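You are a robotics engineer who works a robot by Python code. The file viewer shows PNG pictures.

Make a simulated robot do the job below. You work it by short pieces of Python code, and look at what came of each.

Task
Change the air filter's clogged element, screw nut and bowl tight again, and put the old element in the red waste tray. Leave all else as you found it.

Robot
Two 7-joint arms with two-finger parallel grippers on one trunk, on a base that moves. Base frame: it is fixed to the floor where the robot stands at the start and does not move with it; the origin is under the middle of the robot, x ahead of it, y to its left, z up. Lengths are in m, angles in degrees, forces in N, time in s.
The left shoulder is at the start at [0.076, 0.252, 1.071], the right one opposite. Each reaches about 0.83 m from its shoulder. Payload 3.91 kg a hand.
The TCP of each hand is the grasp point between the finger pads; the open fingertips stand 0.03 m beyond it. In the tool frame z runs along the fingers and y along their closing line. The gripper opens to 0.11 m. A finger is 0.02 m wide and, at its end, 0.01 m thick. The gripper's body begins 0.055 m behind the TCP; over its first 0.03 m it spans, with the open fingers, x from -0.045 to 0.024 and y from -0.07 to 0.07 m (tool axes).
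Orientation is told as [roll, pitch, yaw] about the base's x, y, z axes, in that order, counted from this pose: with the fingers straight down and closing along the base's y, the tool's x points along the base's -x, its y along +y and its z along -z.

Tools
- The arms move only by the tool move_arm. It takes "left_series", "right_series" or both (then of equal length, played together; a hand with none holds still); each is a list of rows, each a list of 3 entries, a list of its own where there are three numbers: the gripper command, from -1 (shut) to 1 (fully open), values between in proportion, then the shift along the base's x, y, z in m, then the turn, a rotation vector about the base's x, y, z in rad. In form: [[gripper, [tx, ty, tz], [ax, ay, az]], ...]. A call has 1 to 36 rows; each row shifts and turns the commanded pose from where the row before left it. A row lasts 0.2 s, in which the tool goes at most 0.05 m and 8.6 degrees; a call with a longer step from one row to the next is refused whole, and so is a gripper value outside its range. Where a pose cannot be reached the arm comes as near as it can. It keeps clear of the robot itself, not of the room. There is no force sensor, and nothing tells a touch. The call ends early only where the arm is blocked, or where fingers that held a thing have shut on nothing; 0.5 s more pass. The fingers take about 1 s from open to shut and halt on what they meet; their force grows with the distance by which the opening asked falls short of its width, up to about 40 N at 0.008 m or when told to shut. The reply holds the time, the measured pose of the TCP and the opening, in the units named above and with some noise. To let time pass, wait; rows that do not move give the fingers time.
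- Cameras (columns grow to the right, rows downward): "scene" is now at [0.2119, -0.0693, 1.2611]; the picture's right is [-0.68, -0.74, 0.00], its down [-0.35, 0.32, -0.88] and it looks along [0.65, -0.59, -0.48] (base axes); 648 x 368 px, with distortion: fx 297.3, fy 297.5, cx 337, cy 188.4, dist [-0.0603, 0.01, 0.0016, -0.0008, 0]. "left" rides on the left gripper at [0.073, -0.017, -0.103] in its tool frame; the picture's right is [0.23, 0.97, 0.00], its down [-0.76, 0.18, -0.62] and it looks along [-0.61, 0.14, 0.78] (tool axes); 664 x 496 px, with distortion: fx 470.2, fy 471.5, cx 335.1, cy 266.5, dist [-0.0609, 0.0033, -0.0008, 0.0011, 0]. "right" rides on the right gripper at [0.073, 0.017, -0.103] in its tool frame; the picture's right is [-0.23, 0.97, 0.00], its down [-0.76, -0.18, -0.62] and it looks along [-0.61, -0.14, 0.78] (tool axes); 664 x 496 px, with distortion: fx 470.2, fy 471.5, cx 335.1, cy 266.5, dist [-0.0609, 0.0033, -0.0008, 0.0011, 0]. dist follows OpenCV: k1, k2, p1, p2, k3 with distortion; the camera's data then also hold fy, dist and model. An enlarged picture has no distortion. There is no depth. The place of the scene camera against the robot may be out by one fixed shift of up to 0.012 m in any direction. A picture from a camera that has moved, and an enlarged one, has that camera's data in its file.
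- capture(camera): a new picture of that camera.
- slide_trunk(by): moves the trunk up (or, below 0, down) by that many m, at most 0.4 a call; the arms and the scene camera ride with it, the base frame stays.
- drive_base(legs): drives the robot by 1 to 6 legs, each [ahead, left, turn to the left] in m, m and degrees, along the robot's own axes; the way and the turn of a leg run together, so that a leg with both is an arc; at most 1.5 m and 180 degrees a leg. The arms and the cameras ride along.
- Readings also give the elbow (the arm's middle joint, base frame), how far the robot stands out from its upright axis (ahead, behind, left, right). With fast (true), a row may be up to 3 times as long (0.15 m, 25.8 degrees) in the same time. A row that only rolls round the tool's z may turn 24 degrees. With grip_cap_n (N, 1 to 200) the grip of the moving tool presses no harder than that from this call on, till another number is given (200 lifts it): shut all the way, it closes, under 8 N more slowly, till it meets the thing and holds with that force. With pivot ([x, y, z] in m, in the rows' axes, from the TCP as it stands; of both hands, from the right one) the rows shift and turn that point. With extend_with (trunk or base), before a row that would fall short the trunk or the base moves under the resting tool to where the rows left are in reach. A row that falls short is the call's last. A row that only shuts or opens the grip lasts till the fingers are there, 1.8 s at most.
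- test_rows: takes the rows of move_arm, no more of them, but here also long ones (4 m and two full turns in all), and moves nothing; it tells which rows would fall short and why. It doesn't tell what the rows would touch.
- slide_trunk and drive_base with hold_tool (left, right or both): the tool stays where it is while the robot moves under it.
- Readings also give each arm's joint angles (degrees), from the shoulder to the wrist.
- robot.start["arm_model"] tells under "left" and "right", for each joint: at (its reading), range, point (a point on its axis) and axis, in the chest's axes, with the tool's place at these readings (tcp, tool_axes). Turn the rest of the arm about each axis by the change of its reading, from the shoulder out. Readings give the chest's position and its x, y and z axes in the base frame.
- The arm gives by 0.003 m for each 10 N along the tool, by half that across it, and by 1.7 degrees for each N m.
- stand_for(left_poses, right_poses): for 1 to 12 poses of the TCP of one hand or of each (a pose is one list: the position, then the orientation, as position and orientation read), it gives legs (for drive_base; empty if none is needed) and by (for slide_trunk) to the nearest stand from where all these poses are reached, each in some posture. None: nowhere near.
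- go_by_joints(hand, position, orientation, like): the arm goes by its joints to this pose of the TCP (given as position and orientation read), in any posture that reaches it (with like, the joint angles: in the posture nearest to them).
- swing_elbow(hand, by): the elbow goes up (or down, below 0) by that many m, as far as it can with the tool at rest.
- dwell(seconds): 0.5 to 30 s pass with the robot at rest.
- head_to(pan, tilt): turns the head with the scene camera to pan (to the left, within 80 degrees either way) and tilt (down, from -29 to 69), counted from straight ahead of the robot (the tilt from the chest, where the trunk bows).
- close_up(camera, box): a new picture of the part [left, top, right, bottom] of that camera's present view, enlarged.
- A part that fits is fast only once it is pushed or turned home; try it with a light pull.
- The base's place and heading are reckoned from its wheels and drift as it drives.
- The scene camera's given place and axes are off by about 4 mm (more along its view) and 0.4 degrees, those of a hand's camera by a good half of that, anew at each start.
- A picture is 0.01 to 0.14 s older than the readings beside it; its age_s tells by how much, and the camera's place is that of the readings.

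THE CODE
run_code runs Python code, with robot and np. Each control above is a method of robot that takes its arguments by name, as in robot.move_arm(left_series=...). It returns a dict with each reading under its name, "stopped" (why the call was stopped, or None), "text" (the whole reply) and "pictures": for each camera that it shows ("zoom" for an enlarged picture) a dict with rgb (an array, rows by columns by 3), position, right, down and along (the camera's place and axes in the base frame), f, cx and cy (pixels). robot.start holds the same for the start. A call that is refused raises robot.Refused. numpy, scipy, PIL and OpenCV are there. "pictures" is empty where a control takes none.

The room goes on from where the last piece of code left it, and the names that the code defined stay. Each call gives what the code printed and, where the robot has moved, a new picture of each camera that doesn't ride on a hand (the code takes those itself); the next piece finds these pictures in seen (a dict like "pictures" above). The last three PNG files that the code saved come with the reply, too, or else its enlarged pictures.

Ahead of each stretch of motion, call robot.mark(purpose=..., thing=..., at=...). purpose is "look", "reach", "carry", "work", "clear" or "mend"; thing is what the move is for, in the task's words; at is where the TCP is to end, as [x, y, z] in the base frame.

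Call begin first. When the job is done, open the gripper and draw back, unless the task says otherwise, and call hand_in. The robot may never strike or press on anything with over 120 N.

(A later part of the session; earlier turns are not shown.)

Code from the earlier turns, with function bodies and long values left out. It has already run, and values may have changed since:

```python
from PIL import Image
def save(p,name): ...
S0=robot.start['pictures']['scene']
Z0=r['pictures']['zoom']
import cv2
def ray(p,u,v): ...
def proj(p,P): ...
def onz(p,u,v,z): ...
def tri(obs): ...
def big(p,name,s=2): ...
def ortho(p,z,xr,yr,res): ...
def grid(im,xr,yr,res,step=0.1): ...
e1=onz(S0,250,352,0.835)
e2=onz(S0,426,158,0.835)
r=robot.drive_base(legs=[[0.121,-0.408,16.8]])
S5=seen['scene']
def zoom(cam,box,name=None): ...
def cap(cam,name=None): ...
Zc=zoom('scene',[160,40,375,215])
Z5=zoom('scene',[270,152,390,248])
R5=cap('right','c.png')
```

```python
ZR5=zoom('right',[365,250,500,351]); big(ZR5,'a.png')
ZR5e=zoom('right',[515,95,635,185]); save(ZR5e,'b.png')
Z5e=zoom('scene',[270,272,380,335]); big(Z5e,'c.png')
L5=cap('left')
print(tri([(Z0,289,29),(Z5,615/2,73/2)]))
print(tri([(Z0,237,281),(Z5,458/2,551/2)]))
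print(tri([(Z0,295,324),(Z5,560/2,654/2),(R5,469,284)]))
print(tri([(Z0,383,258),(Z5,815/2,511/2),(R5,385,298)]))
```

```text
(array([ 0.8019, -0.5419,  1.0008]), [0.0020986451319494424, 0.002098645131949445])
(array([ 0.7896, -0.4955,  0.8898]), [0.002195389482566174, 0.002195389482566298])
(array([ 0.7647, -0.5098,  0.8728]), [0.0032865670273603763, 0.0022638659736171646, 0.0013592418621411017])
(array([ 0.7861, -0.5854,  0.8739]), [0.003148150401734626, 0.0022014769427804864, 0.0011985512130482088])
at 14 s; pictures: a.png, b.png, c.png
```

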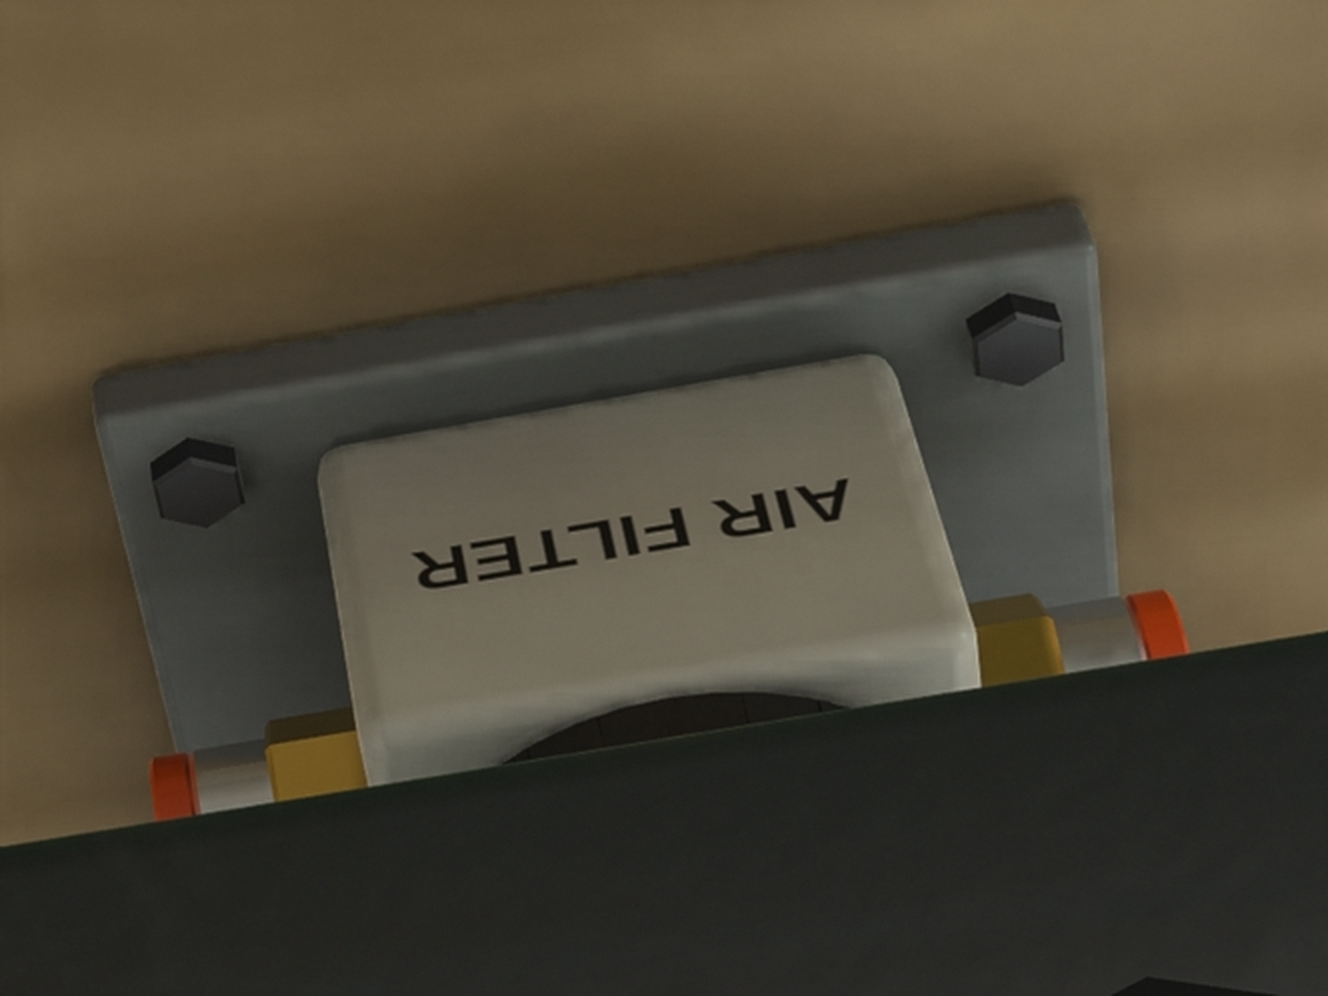

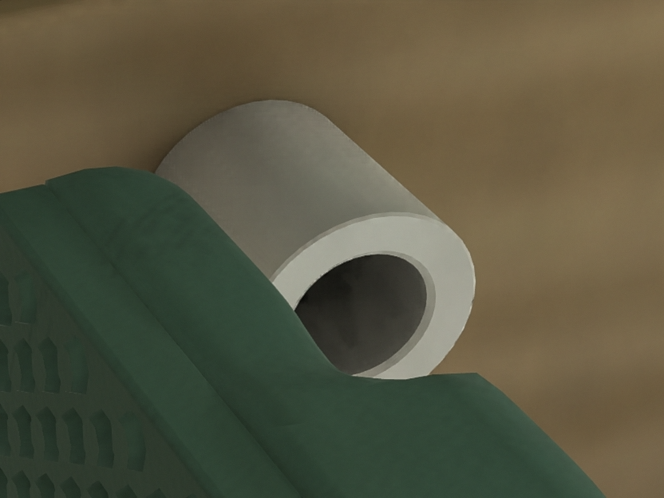

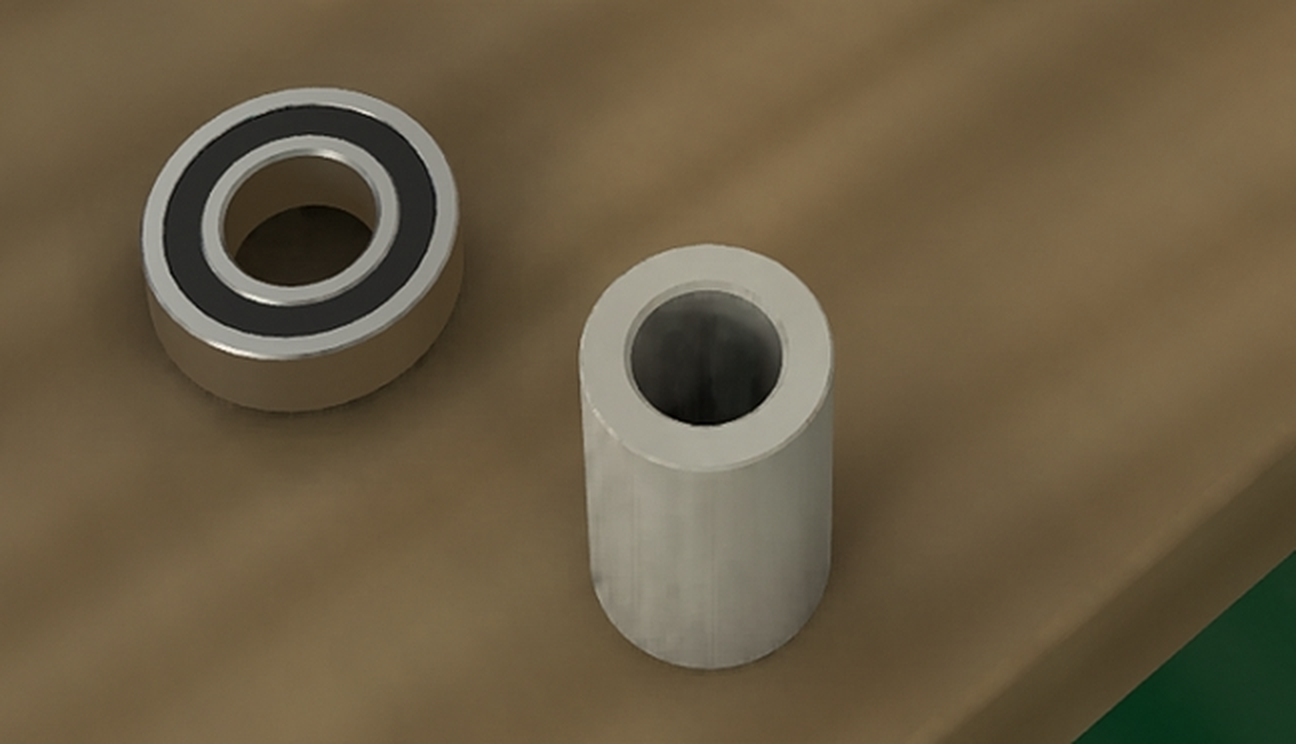

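```python
print('boltL',tri([(Z5,560/2,654/2),(ZR5,1018/2,350/2)]))
print('boltR',tri([(Z5,815/2,511/2),(ZR5,199/2,493/2)]))
print('plate bottom L',tri([(Z5,554/2,722/2),(ZR5,1080/2,199/2)]))
print('new el top',tri([(Z5e,706/2,353/2),(ZR5e,365,316)]))
print('driver top',tri([(Z0,131,22),(Zc,775/2,470/2)]))
def onaxis(p,u,v,xy):
    o,d=ray(p,u,v); t=((np.array(xy)-o[:2])@d[:2])/(d[:2]@d[:2]); return o+t*d
ax=(0.802,-0.542)
for n,(u,v) in dict(drain=(615,73),drainb=(616,122),nuttop=(618,168),flangetop=(619,214),collartop=(622,358),elbot=(623,370),collarbot=(624,400)).items():
    print(n,onaxis(Z5,u/2,v/2,ax))
def width(p,u1,u2,v,xy): return np.linalg.norm(onaxis(p,u1,v,xy)-onaxis(p,u2,v,xy))
for n,(a,b,v) in dict(bowl=(505,732,200),collar=(505,739,360),el=(557,684,280),nut=(560,678,175),fl=(541,697,215)).items():
    print(n,width(Z5,a/2,b/2,v/2,ax))
print('sample driver top',onaxis(S0,252,149,onz(S5,213,240,0.90)[:2]), onz(S5,213,240,0.90))
print('tray',[onz(S5,u,v,0.88) for u,v in [(92,200),(136,186),(146,212),(97,228)]])

from scipy.spatial.transform import Rotation as Rot
AM=robot.start['arm_model']
def fk(side,q,st):
    m=AM[side]; T=np.eye(4); pts=[]
    for i in range(7):
        a=np.array(m['axis'][i]);a=a/np.linalg.norm(a);p=np.array(m['point'][i])
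        pts.append((T@np.r_[p,1])[:3])
        R=Rot.from_rotvec(a*np.radians(q[i]-m['at'][i])).as_matrix()
        Ti=np.eye(4);Ti[:3,:3]=R;Ti[:3,3]=p-R@p;T=T@Ti
    C=np.array(st['chest axes']).T; c=np.array(st['chest position'])
    tcp=c+C@(T@np.r_[m['tcp'],1])[:3]; Rt=C@T[:3,:3]@np.array(m['tool_axes']).T
    return tcp,Rt,[c+C@p for p in pts]
st=r
print(fk('right',st['right_joint angles'],st))
t=robot.test_rows(right_series=[[1,[0.237,0.103,-0.04],[0,0,np.radians(-100)]],[1,[0,0,-0.1],[0,0,0]],[1,[0,0,0],[0,0,np.radians(150)]],[1,[0,0,0],[0,0,np.radians(150)]]])
print(t)
```

```text
boltL (array([ 0.7647, -0.5096,  0.8763]), [0.00022080415645376754, 0.00022080415645367273])
boltR (array([ 0.786 , -0.5846,  0.8777]), [0.0005707411629198186, 0.0005707411629200016])
plate bottom L (array([ 0.7542, -0.504 ,  0.8663]), [0.00012662300182361298, 0.0001266230018237985])
new el top (array([ 0.6163, -0.4717,  0.9036]), [0.0004081058782891519, 0.000408105878288872])
driver top (array([ 0.8922, -0.5154,  0.9871]), [0.0016274099315792255, 0.001627409931578818])
drain [ 0.8024 -0.5411  1.0028]
drainb [ 0.8024 -0.541   0.9905]
nuttop [ 0.8023 -0.5412  0.9786]
flangetop [ 0.8023 -0.5412  0.9664]
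collartop [ 0.8024 -0.541   0.926 ]
elbot [ 0.8023 -0.5412  0.9225]
collarbot [ 0.8023 -0.5412  0.9135]
bowl 0.05061346977087478
collar 0.054753715851494085
el 0.029075415436906407
nut 0.02618236090065212
fl 0.0350020683268179
sample driver top [ 0.7966 -0.3481  1.0254] [ 0.8016 -0.3375  0.9   ]
tray [array([ 1.0512, -0.0996,  0.88  ]), array([ 1.0719, -0.1838,  0.88  ]), array([ 0.959 , -0.2148,  0.88  ]), array([ 0.9432, -0.1305,  0.88  ])]
(array([ 0.567 , -0.6466,  1.0986]), array([[-0.9572, -0.2892,  0.0005],
       [-0.2893,  0.9573,  0.0015],
       [-0.0009,  0.0013, -1.    ]]), [array([ 0.3028, -0.5418,  1.0703]), array([ 0.323 , -0.6088,  1.0703]), array([ 0.3397, -0.6989,  1.11  ]), array([ 0.4014, -0.8979,  1.2186]), array([ 0.4667, -0.8269,  1.2542]), array([ 0.5669, -0.6468,  1.2886]), array([ 0.5669, -0.6468,  1.2337])])
{'stopped': None, 'text': 'every row is in reach', 'every row is in reach': '', 'pictures': {}}
at 14 s; pictures: scene
```

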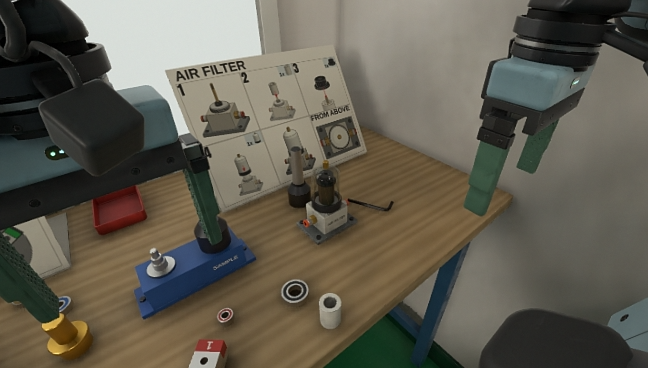

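```python
print('card',tri([(S0,189,92),(S5,167,70)]),tri([(S0,291,74),(S5,333,45)]),onz(S5,221,213,0.865),onz(S5,367,152,0.865))
R0m=np.diag([-1.,1,-1])
def ori2R(o): return Rot.from_euler('xyz',o,degrees=True).as_matrix()@R0m
def g_of(w): return float(np.clip(w/0.055-1,-1,1))
cmd={'right':dict(p=np.array(st['right_position'],float),yaw=st['right_orientation'][2],g=1.0)}
LOG=[]
def show(s,side='right'):
    print('t',s['t'],'stop',s['stopped'],'p',s[side+'_position'],'o',s[side+'_orientation'],'w',s[side+'_grip_width'],'q',s[side+'_joint angles'])
def send(rows,quiet=False,**kw):
    global st
    s=robot.move_arm(right_series=rows,**kw); st=s
    c=cmd['right']
    for g,t,a in rows:
        c['p']=c['p']+np.array(t); c['yaw']+=np.degrees(a[2]); c['g']=g
    LOG.append((dict(c),{k:v for k,v in s.items() if k!='pictures'}))
    if not quiet or s['stopped']:
        show(s); print('   cmd',c['p'],round(c['yaw'],1),'err mm',(np.array(s['right_position'])-c['p'])*1000,'yaw err',round((s['right_orientation'][2]-c['yaw']+180)%360-180,2))
    if s['stopped']: print(s['text'])
    return s
def line(p,yaw=None,g=None,n=None,v=0.04,start=None):
    c=start or cmd['right']; p=np.array(p,float); yaw=c['yaw'] if yaw is None else yaw; g=c['g'] if g is None else g
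    d=p-c['p']; dy=yaw-c['yaw']
    n=n or max(1,int(np.ceil(max(np.linalg.norm(d)/v,abs(dy)/8.4))))
    return [[float(c['g']+(g-c['g'])*(i+1)/n),(d/n).tolist(),[0,0,float(np.radians(dy/n))]] for i in range(n)]
def zoom_at(cam,P,half,name=None):
    p=cap(cam); u,v=proj(p,P)[0]; H,W=p['rgb'].shape[:2]; hv=half*H/W
    u=np.clip(u,half,W-half); v=np.clip(v,hv,H-hv)
    z=zoom(cam,[u-half,v-hv,u+half,v+hv],name); z['st']=p['st']={k:v for k,v in st.items() if k!='pictures'}
    return p,z
robot.mark(purpose='reach',thing='air filter bowl',at=[0.802,-0.541,0.962])
send(line([0.755,-0.562,1.09],-35,0.75))
RA,ZA=zoom_at('right',[0.802,-0.541,0.95],110); big(ZA,'a.png')
send(line([0.802,-0.541,1.06],-100,0.5))
RB,ZB=zoom_at('right',[0.802,-0.541,0.95],130); big(ZB,'b.png'); save(RB,'c.png')
```

```text
card (array([ 1.0625, -0.3188,  1.1192]), [0.00038557506826294633, 0.00038557506826303176]) (array([ 1.1331, -0.6926,  1.1243]), [0.0013793975311543613, 0.0013793975311544872]) [ 0.9166 -0.3536  0.865 ] [ 1.0315 -0.7491  0.865 ]
t 16.1 stop None p [0.7544, -0.5607, 1.0905] o [-0.3, -0.1, -35.1] w 0.0984 q [0.8, 136.7, 39.8, 93.1, 128.5, -87.2, 82.0]
   cmd [ 0.755 -0.562  1.09 ] -35.0 err mm [-0.6  1.3  0.5] yaw err -0.1
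t 18.2 stop None p [0.8012, -0.5418, 1.0601] o [0.1, 0.1, -100.2] w 0.084 q [-11.2, 139.3, 46.5, 83.8, 124.5, -86.4, 145.4]
   cmd [ 0.802 -0.541  1.06 ] -100.0 err mm [-0.8 -0.8  0.1] yaw err -0.2
at 18 s; pictures: scene, a.png, b.png, c.png
```

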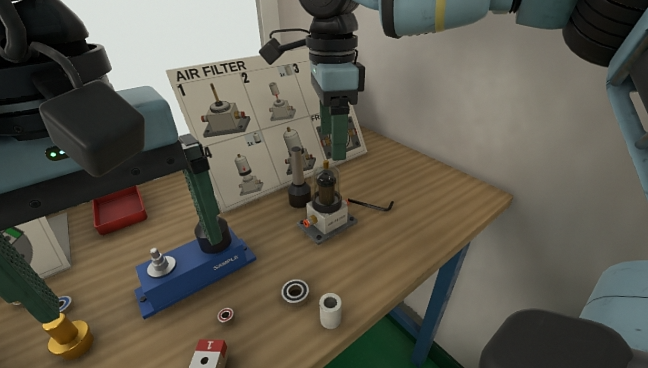

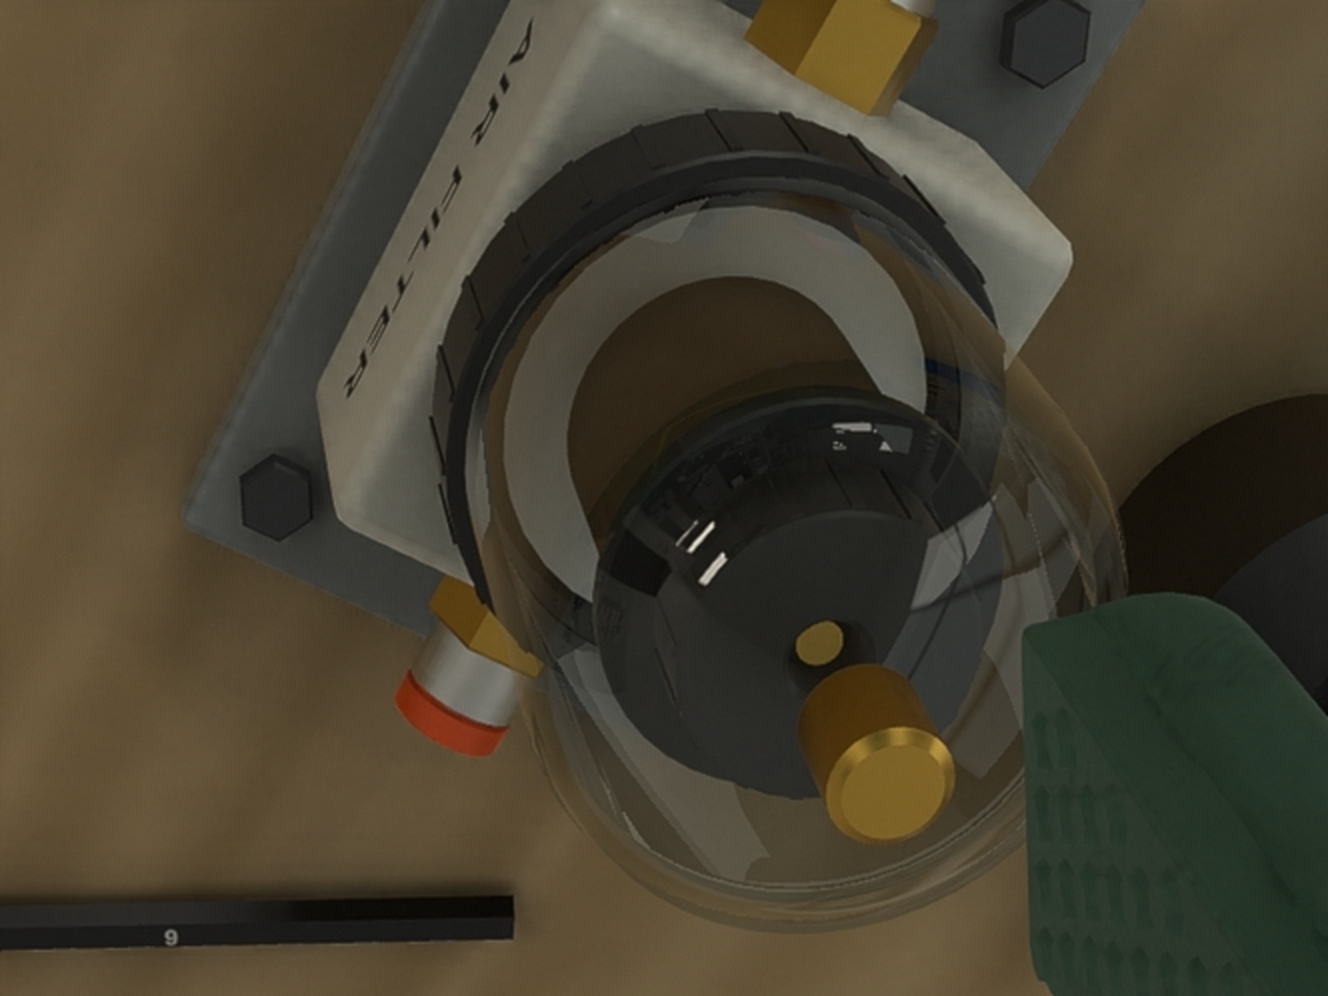

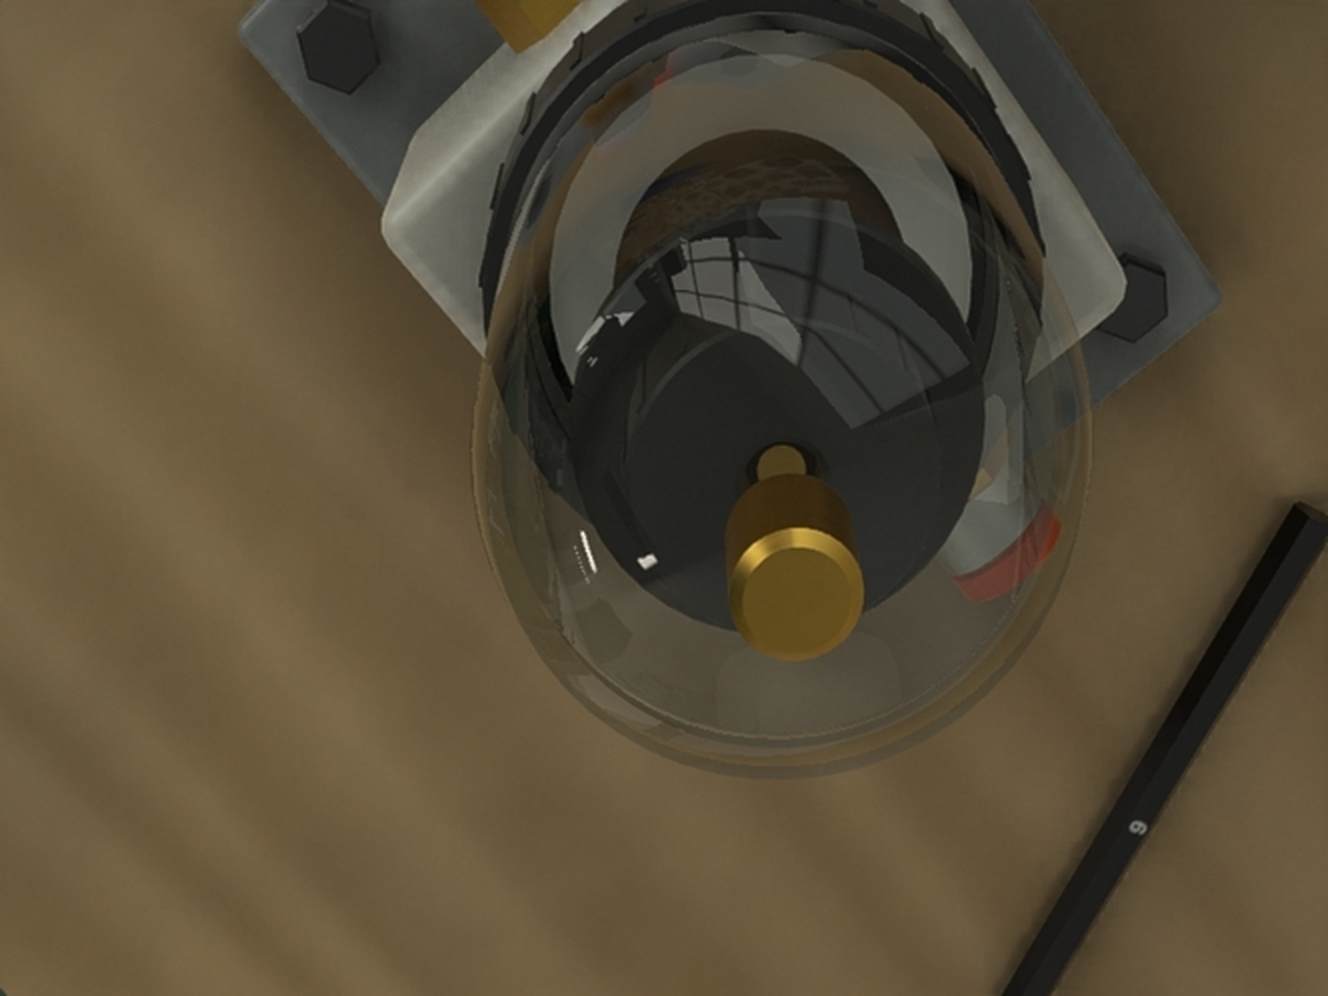

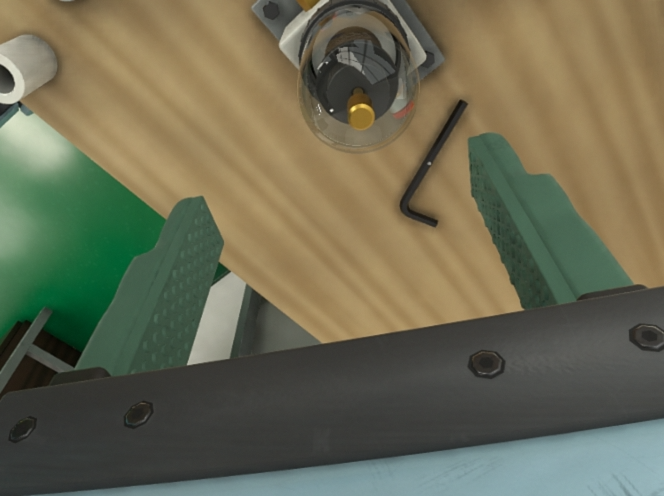

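```python
FL=zoom('right',[140,170,280,275]); big(FL,'a.png')
FR=zoom('right',[420,110,560,215]); big(FR,'b.png')
Z6=zoom('scene',[270,95,400,200]); big(Z6,'c.png')
print(tri([(ZA,445,394.5),(ZB,398,299)]),tri([(ZA,409.5,321.5),(ZB,390.5,234.5)]))
for p in (RB,ZB,FL,FR): print(p['position'],p['along'])
print(Z6['position'],Z5['position'],st['chest position'])
```

```text
(array([ 0.8145, -0.5368,  0.9945]), [0.00025542140512204684, 0.0002554214051220963]) (array([ 0.8145, -0.5367,  0.9662]), [0.00033812938206084645, 0.0003381293820607281])
[ 0.8315 -0.4738  1.1636] [-0.2483 -0.57   -0.7833]
[ 0.8315 -0.4738  1.1636] [-0.2483 -0.57   -0.7833]
[ 0.8315 -0.4738  1.1636] [-0.2483 -0.57   -0.7833]
[ 0.8315 -0.4738  1.1636] [-0.2483 -0.57   -0.7833]
[ 0.3975 -0.3881  1.2496] [ 0.398  -0.3886  1.2496] [0.2326, -0.3716, 1.0812]
at 18 s; pictures: a.png, b.png, c.png
```

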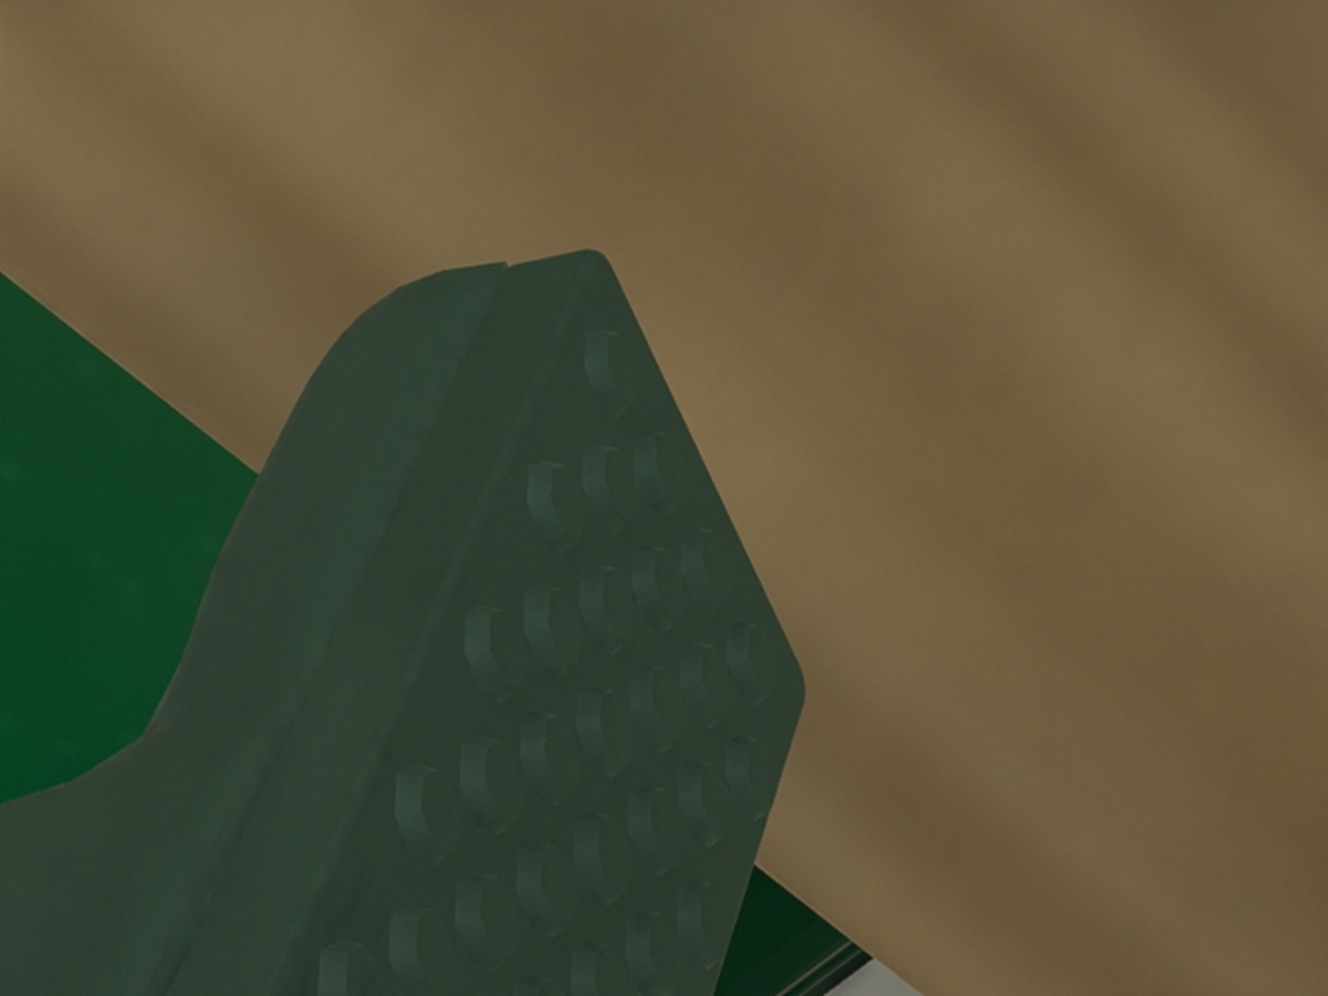

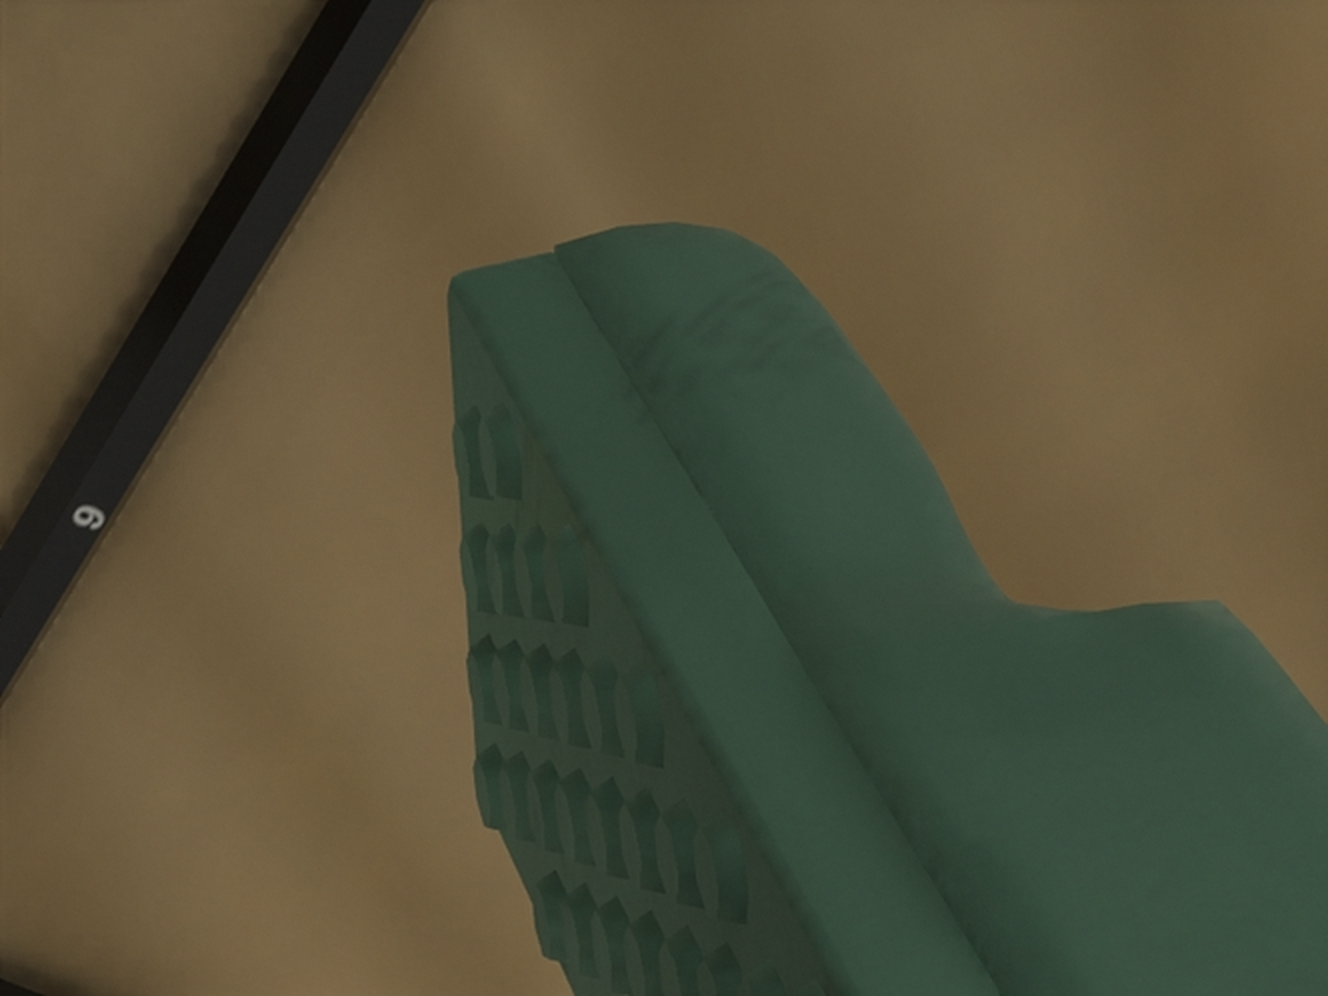

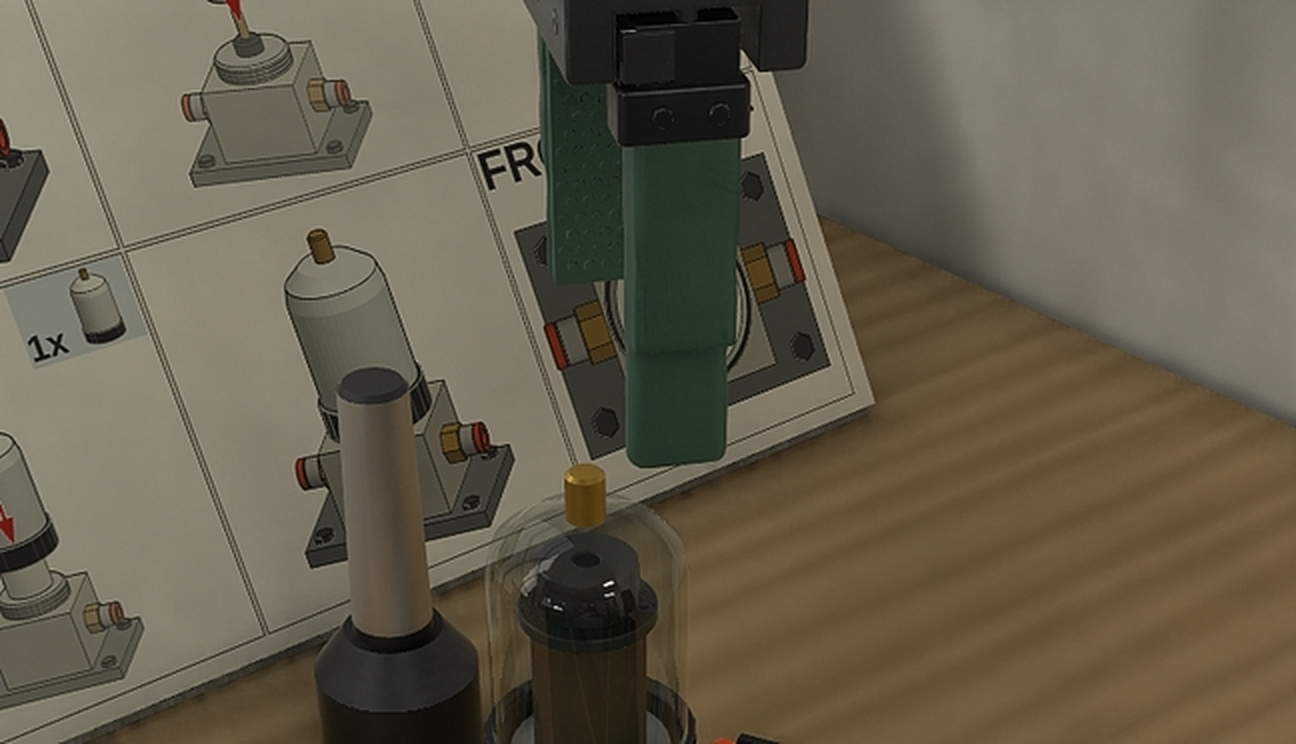

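```python
from scipy.optimize import least_squares
st5={k:v for k,v in r.items() if k!='pictures'}
ZR5['st']=ZR5e['st']=R5['st']=st5; FL['st']=FR['st']=ZB['st']
def toolpose(s,side='right'): return np.array(s[side+'_position'],float),ori2R(s[side+'_orientation'])
def adj(p,dt,R):
    q=dict(p); q['position']=np.array(p['position'])+dt
    for k in('right','down','along'): q[k]=R@np.array(p[k])
    return q
def fixhand(p,c,n=np.zeros(6),side='right'):
    t,Rt=toolpose(p['st'],side)
    return adj(p,Rt@c[:3]+n[:3],Rot.from_rotvec(Rt@c[3:6]+n[3:]).as_matrix())
def fixscene(p,c): return adj(p,c[:3],Rot.from_rotvec(c[3:6]).as_matrix())
def angres(p,P,u,v):
    o,d=ray(p,u,v); e=(P-o); e=e/np.linalg.norm(e); return np.cross(d,e)
tB,RtB=toolpose(ZB['st'])
fing=[(FL,603/2,246/2,1,-1),(FL,808/2,687/2,-1,-1),(FR,446/2,277/2,1,1)]
for p,u,v,sx,sy in fing:
    o,d=ray(p,u,v); o=RtB.T@(o-tB); d=RtB.T@d; print('finger',o+d*(0.03-o[2])/d[2], o+d*(sy*0.042-o[1])/d[1])
OBS={'drain':[('A',ZA,890,789),('B',ZB,796,598),('S',Z5,615,73),('S',Z6,585,473)],
'stud':[('A',ZA,819,643),('B',ZB,781,469)],
'FR':[('S',Z5,815,511),('5',ZR5,199,493),('A',ZA,275,504)],
'FL':[('S',Z5,560,654),('5',ZR5,1018,350),('B',ZB,336,51)],
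'BL':[('A',ZA,1051,40)],'BR':[('B',ZB,1130,302)],
'new':[('S',Z5e,706,353),('5',ZR5e,730,632)]}
def unpack(x):
    ch,cs=x[:6],x[6:12]; ns={'5':x[12:18],'A':x[18:24],'B':x[24:30]}
    X,Y,zd,zs,zb,a,b,th=x[30:38]; u=np.array([np.cos(th),np.sin(th),0]); w=np.array([-np.sin(th),np.cos(th),0]); c=np.array([X,Y,zb])
    P={'drain':np.array([X,Y,zd]),'stud':np.array([X,Y,zs]),'FR':c-a*u-b*w,'FL':c-a*u+b*w,'BL':c+a*u+b*w,'BR':c+a*u-b*w,'new':x[38:41]}
    return ch,cs,ns,P
def resid(x,usef=True):
    ch,cs,ns,P=unpack(x); R=[]
    for k,ob in OBS.items():
        for tag,p,u,v in ob:
            q=fixscene(p,cs) if tag=='S' else fixhand(p,ch,ns[tag])
            R+=list(angres(q,P[k],u/2,v/2)/0.001)
    fa,fh=x[41:43]
    for p,u,v,sx,sy in fing:
        R+=list(angres(fixhand(p,ch),tB+RtB@np.array([sx*fa,sy*0.042,fh]),u,v)/0.002*usef)
    R+=list(angres(fixscene(Z6,cs),tB+ns['B'][:3]+RtB@np.array([fa,0.042,fh]),556/2,283/2)/0.002*usef)
    R+=[(fa-0.01)/0.001,(fh-0.03)/0.003]
    R+=list(ch[:3]/0.002)+list(ch[3:]/0.003)+list(cs[:3]/0.007)+list(cs[3:]/0.006)
    for n in ns.values(): R+=list(n[:3]/0.0005)+list(n[3:]/0.001)
    return np.array(R)
x0=np.r_[np.zeros(30),0.81,-0.538,0.995,0.967,0.87,0.027,0.04,0.28,0.62,-0.47,0.9,0.01,0.03]
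for usef in (False,True):
    sol=least_squares(resid,x0,args=(usef,),x_scale=0.001); sd=np.sqrt(np.diag(np.linalg.inv(sol.jac.T@sol.jac)))
    print(usef,sol.cost,'\nhand',sol.x[:6],'\nscene',sol.x[6:12],'\n',sol.x[30:],'\n',sd[30:])
CH,CS=sol.x[:6],sol.x[6:12]
```

```text
finger [ 0.0076 -0.042   0.03  ] [ 0.0076 -0.042   0.0301]
finger [-0.0117 -0.042   0.03  ] [-0.0117 -0.042   0.03  ]
finger [0.0079 0.0431 0.03  ] [0.0108 0.042  0.0241]
False 5.261471910707381 
hand [ 0.0007 -0.0002 -0.0002 -0.0012 -0.0002  0.0031] 
scene [-0.0001  0.0079 -0.002  -0.003  -0.0001  0.0048] 
 [ 0.8142 -0.5363  0.9942  0.9657  0.8629  0.027   0.0408  0.2946  0.6215
 -0.4659  0.8933  0.01    0.03  ] 
 [0.0007 0.0008 0.0024 0.0025 0.0029 0.0002 0.0003 0.0041 0.0011 0.0014
 0.0032 0.001  0.003 ]
True 6.903829620594529 
hand [ 0.001  -0.0008  0.0003 -0.0016 -0.      0.0019] 
scene [-0.0009  0.0081 -0.0019 -0.0036  0.0003  0.0053] 
 [ 0.8138 -0.5362  0.9939  0.9653  0.8625  0.027   0.0408  0.2958  0.6212
 -0.4659  0.8926  0.0095  0.0289] 
 [0.0005 0.0005 0.0018 0.0019 0.0022 0.0002 0.0002 0.0039 0.0009 0.001
 0.0026 0.0002 0.0017]
at 18 s; pictures: none, as the robot has not moved
```

```python
AX=np.array([0.8139,-0.5362])
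Z5c=fixscene(Z5,CS)
for n,(u,v) in dict(drain=(615,73),drainb=(616,122),nuttop=(618,168),flangetop=(619,214),collartop=(622,358),elbot=(623,370),collarbot=(624,400)).items():
    print(n,onaxis(Z5c,u/2,v/2,AX))
for n,(a,b,v) in dict(bowl=(505,732,200),collar=(505,739,360),el=(557,684,280),nut=(560,678,175),fl=(541,697,215)).items():
    print(n,width(Z5c,a/2,b/2,v/2,AX))
print('plate bottom L',tri([(Z5c,554/2,722/2),(fixhand(ZR5,CH),1080/2,199/2)]))
a=dict(p=np.r_[AX,1.03],yaw=-108,g=0.4)
rows=line(a['p'],a['yaw'],a['g'],n=2)+line(np.r_[AX,0.953],-112,0.3,n=4,start=a)
send(rows)
RC=cap('right'); RC['st']=dict(st); big(RC,'a.png')
Z7=zoom('scene',[270,140,400,245]); big(Z7,'b.png')
```

```text
drain [ 0.814  -0.536   0.9941]
drainb [ 0.814  -0.536   0.9815]
nuttop [ 0.8139 -0.5363  0.9693]
flangetop [ 0.8139 -0.5363  0.9568]
collartop [ 0.8139 -0.5363  0.9152]
elbot [ 0.8138 -0.5364  0.9116]
collarbot [ 0.8138 -0.5365  0.9024]
bowl 0.05207106703794161
collar 0.05632228133643095
el 0.02991055762583869
nut 0.02693689607005147
fl 0.036009545011483186
plate bottom L (array([ 0.7646, -0.4989,  0.8526]), [0.00020184471562661714, 0.00020184471562663796])
t 20.0 stop None p [0.8117, -0.5365, 0.9537] o [-0.1, -0.3, -111.7] w 0.0707 q [-19.4, 140.0, 41.1, 87.7, 121.2, -72.7, 158.5]
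   cmd [ 0.8139 -0.5362  0.953 ] -112.0 err mm [-2.2 -0.3  0.7] yaw err 0.3
at 20 s; pictures: scene, a.png, b.png
```

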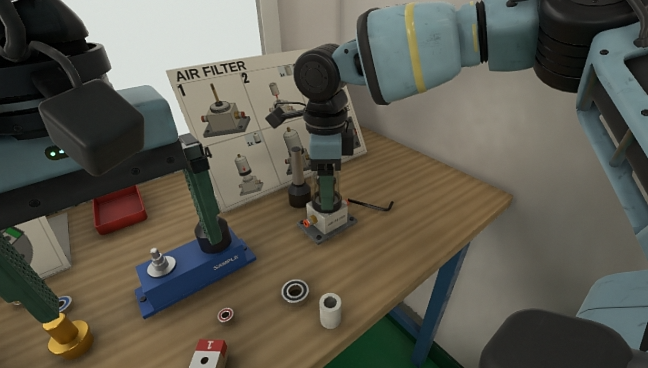

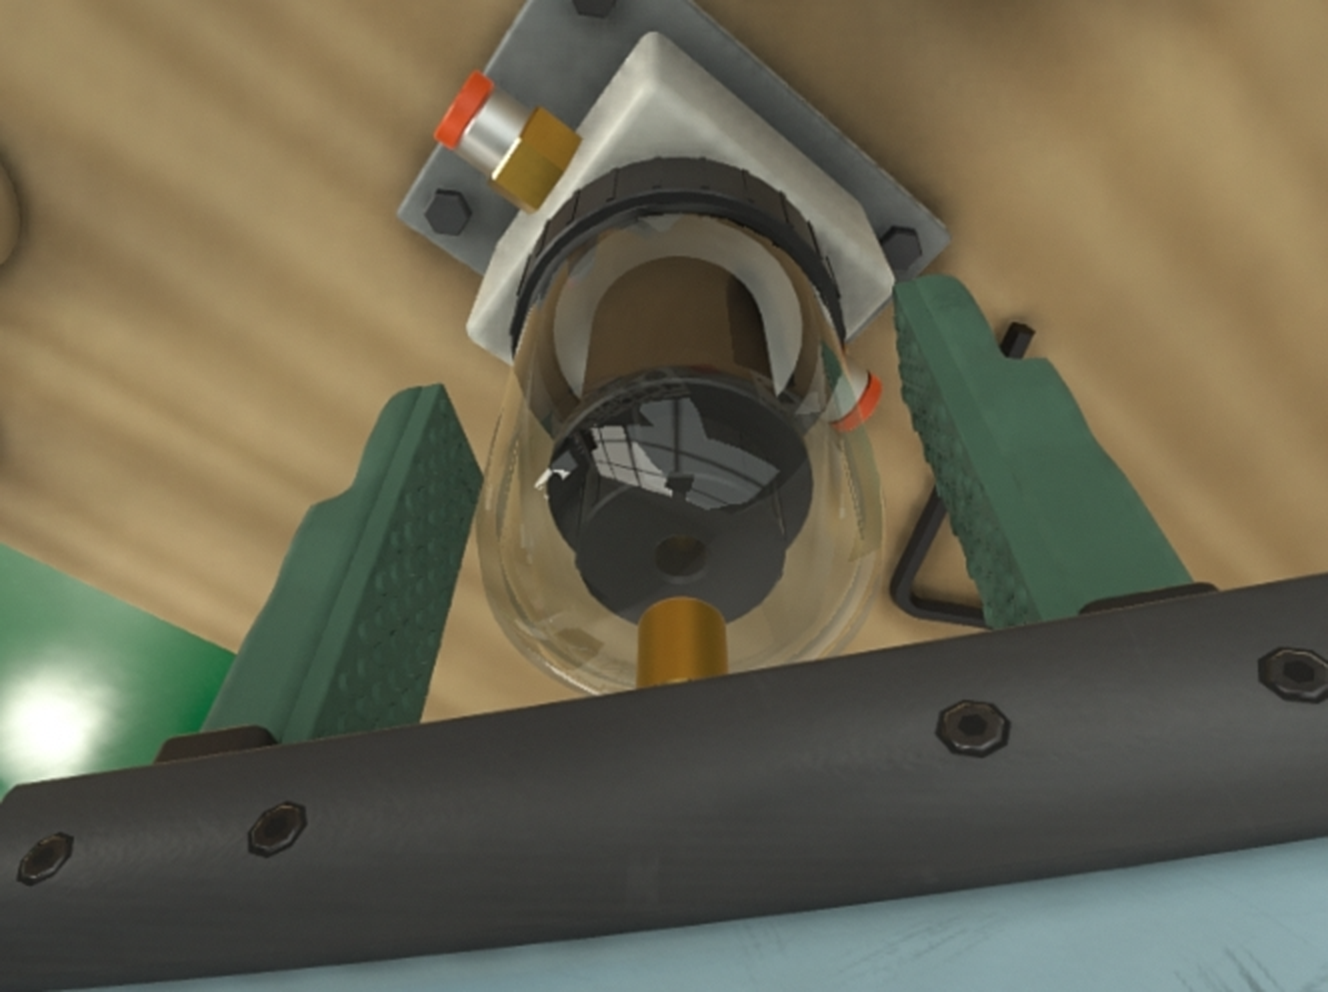

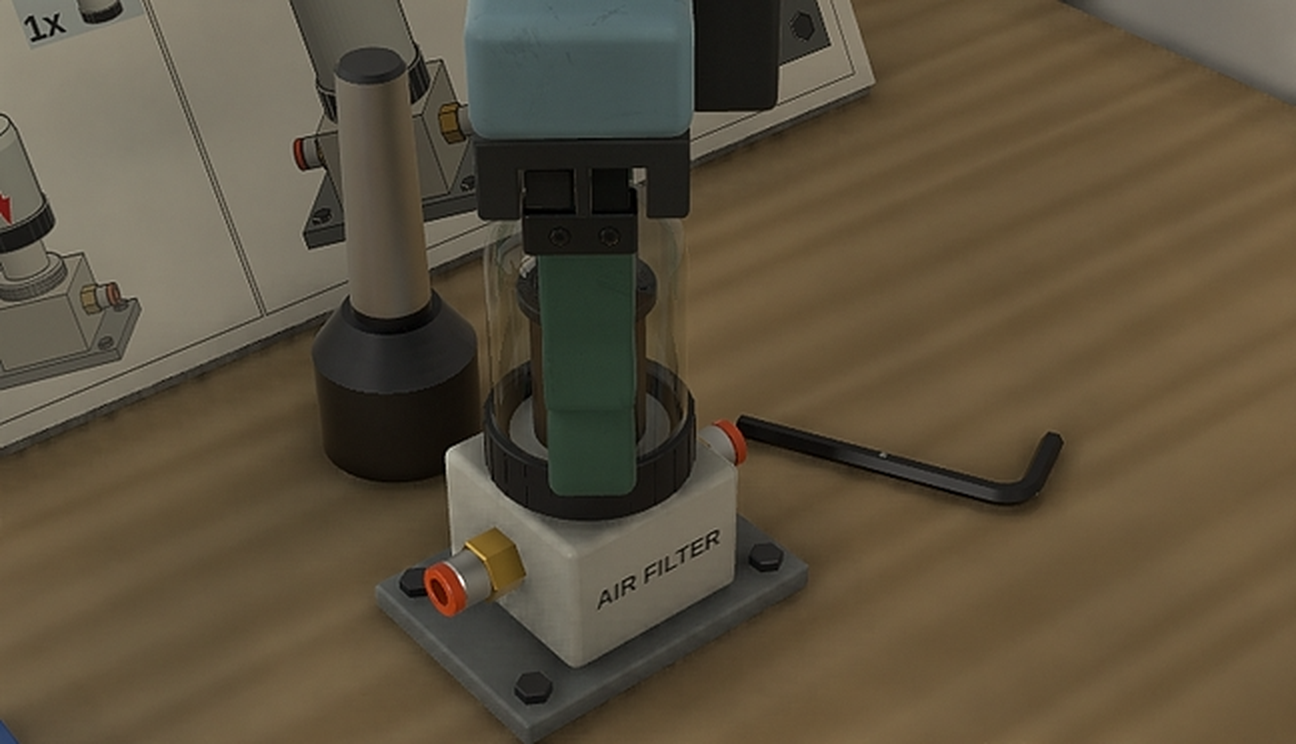

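```python
c=robot.capture(camera='right'); print(c['text'], c.keys())
def intool(p,u,v,z,side='right',ch=None):
    q=fixhand(p,CH if ch is None else ch,side=side); P=onz(q,u,v,z); t,Rt=toolpose(p['st'],side); return P,Rt.T@(P-t)
print(intool(RC,681/2,555/2,0.9693))
def circ(c,r,n=90):
    a=np.linspace(0,2*np.pi,n,endpoint=False); return np.array(c)+r*np.stack([np.cos(a),np.sin(a),0*a],1)
def overlay(p,cs,name,s=2):
    im=np.array(Image.fromarray(p['rgb']).resize((p['rgb'].shape[1]*s,p['rgb'].shape[0]*s),Image.LANCZOS))
    cols=[(255,0,0),(0,255,0),(0,255,255),(255,0,255),(255,255,0),(80,120,255)]
    for i,(c,r) in enumerate(cs):
        for u,v in proj(p,circ(c,r)): cv2.circle(im,(int(round(u*s)),int(round(v*s))),1,cols[i%6],-1)
    Image.fromarray(im).save(name)
ZC=zoom('right',[190,60,490,345]); ZC['st']=dict(st)
overlay(fixhand(ZC,CH),[(np.r_[AX,0.9693],0.0135),(np.r_[AX,0.9693],0.0032),(np.r_[AX,0.9568],0.018),(np.r_[AX,0.9116],0.015),(np.r_[AX,0.9152],0.028),(np.r_[AX,0.8995],0.028)],'a.png')
ZCc=zoom('right',[250,60,430,180]); ZCc['st']=dict(st); save(ZCc,'b.png')
Z7c=zoom('scene',[300,185,354,225]); save(Z7c,'c.png')
print(st['robot x, y, heading'],st['chest position'],st['right_elbow'])
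```

```text
taken dict_keys(['stopped', 'text', 'taken', 'pictures'])
(array([ 0.8143, -0.5345,  0.9693]), array([ 0.0028,  0.0017, -0.0156]))
[0.1767, -0.3914, 16.9] [0.2324, -0.3716, 1.0813] [0.5916, -0.7334, 1.2234]
at 20 s; pictures: a.png, b.png, c.png
```

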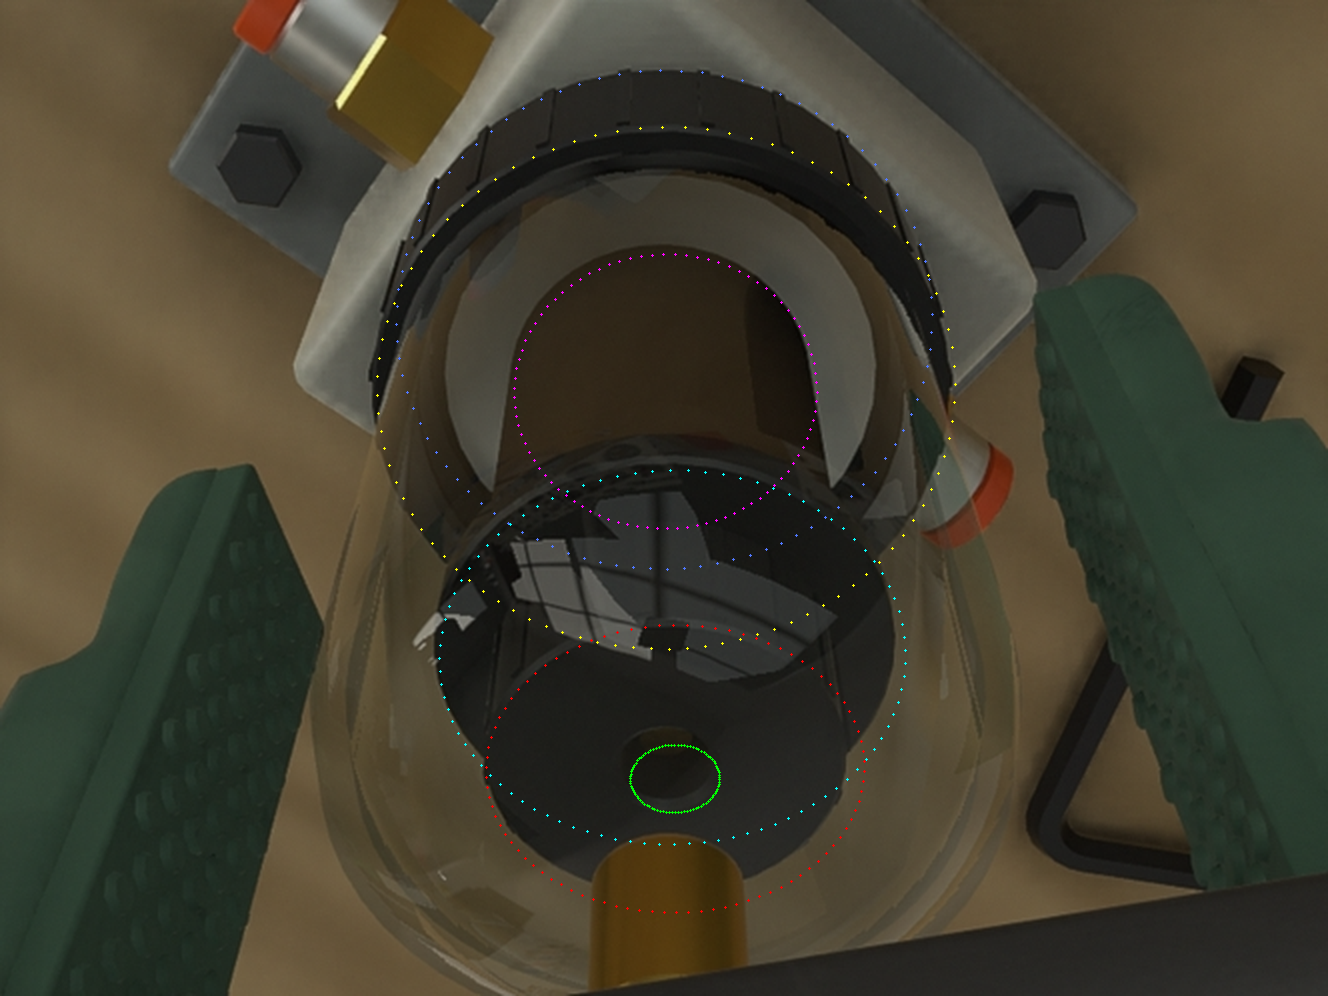

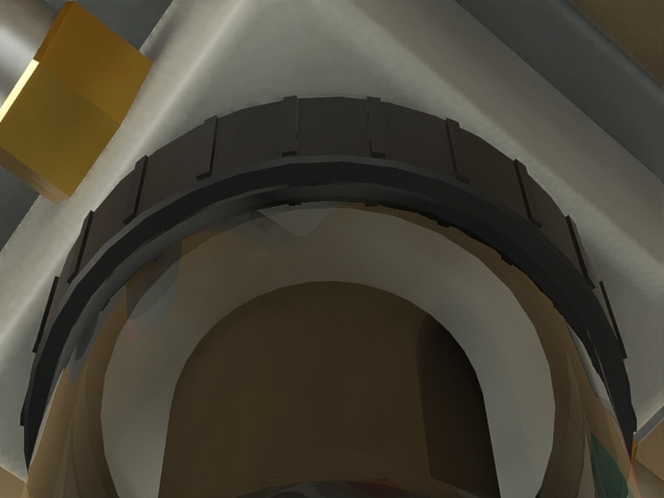

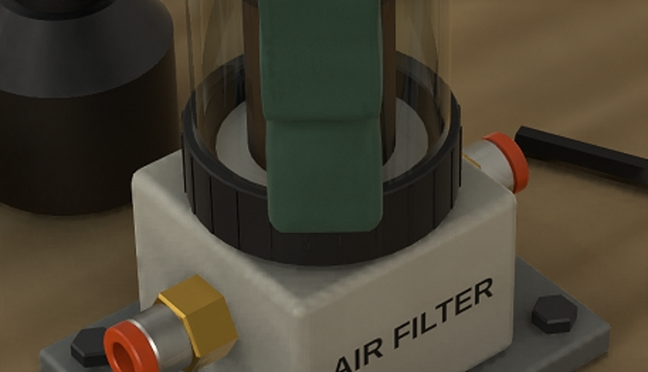

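```python
cmd['right']['p']=np.array([0.8119,-0.5367,0.9535])
AX=np.array([0.8139,-0.5360])
send(line(np.r_[AX,0.9535],None,0.1,n=1)+[[-1,[0,0,0],[0,0,0]]])
def hz(box=[190,60,490,345],name=None):
    z=zoom('right',box,name); z['st']=dict(st); return z
G0=hz(name='a.png')
robot.mark(purpose='work',thing='air filter bowl',at=[0.8139,-0.536,0.9555])
send(line(cmd['right']['p'],-90,-1))
G1=hz(name='b.png')
Z8c=zoom('scene',[300,185,354,225],'c.png')
```

```text
t 21.2 stop None p [0.8144, -0.5359, 0.954] o [-0.3, -0.2, -112.1] w 0.0508 q [-19.5, 140.1, 41.1, 87.3, 121.4, -72.7, 158.5]
   cmd [ 0.8139 -0.536   0.9535] -112.0 err mm [0.5 0.1 0.5] yaw err -0.1
t 22.2 stop None p [0.8146, -0.5359, 0.9542] o [-0.2, -0.2, -90.4] w 0.0508 q [-21.7, 138.3, 45.3, 87.2, 118.4, -75.1, 138.2]
   cmd [ 0.8139 -0.536   0.9535] -90.0 err mm [0.7 0.1 0.7] yaw err -0.4
at 22 s; pictures: scene, a.png, b.png, c.png
```

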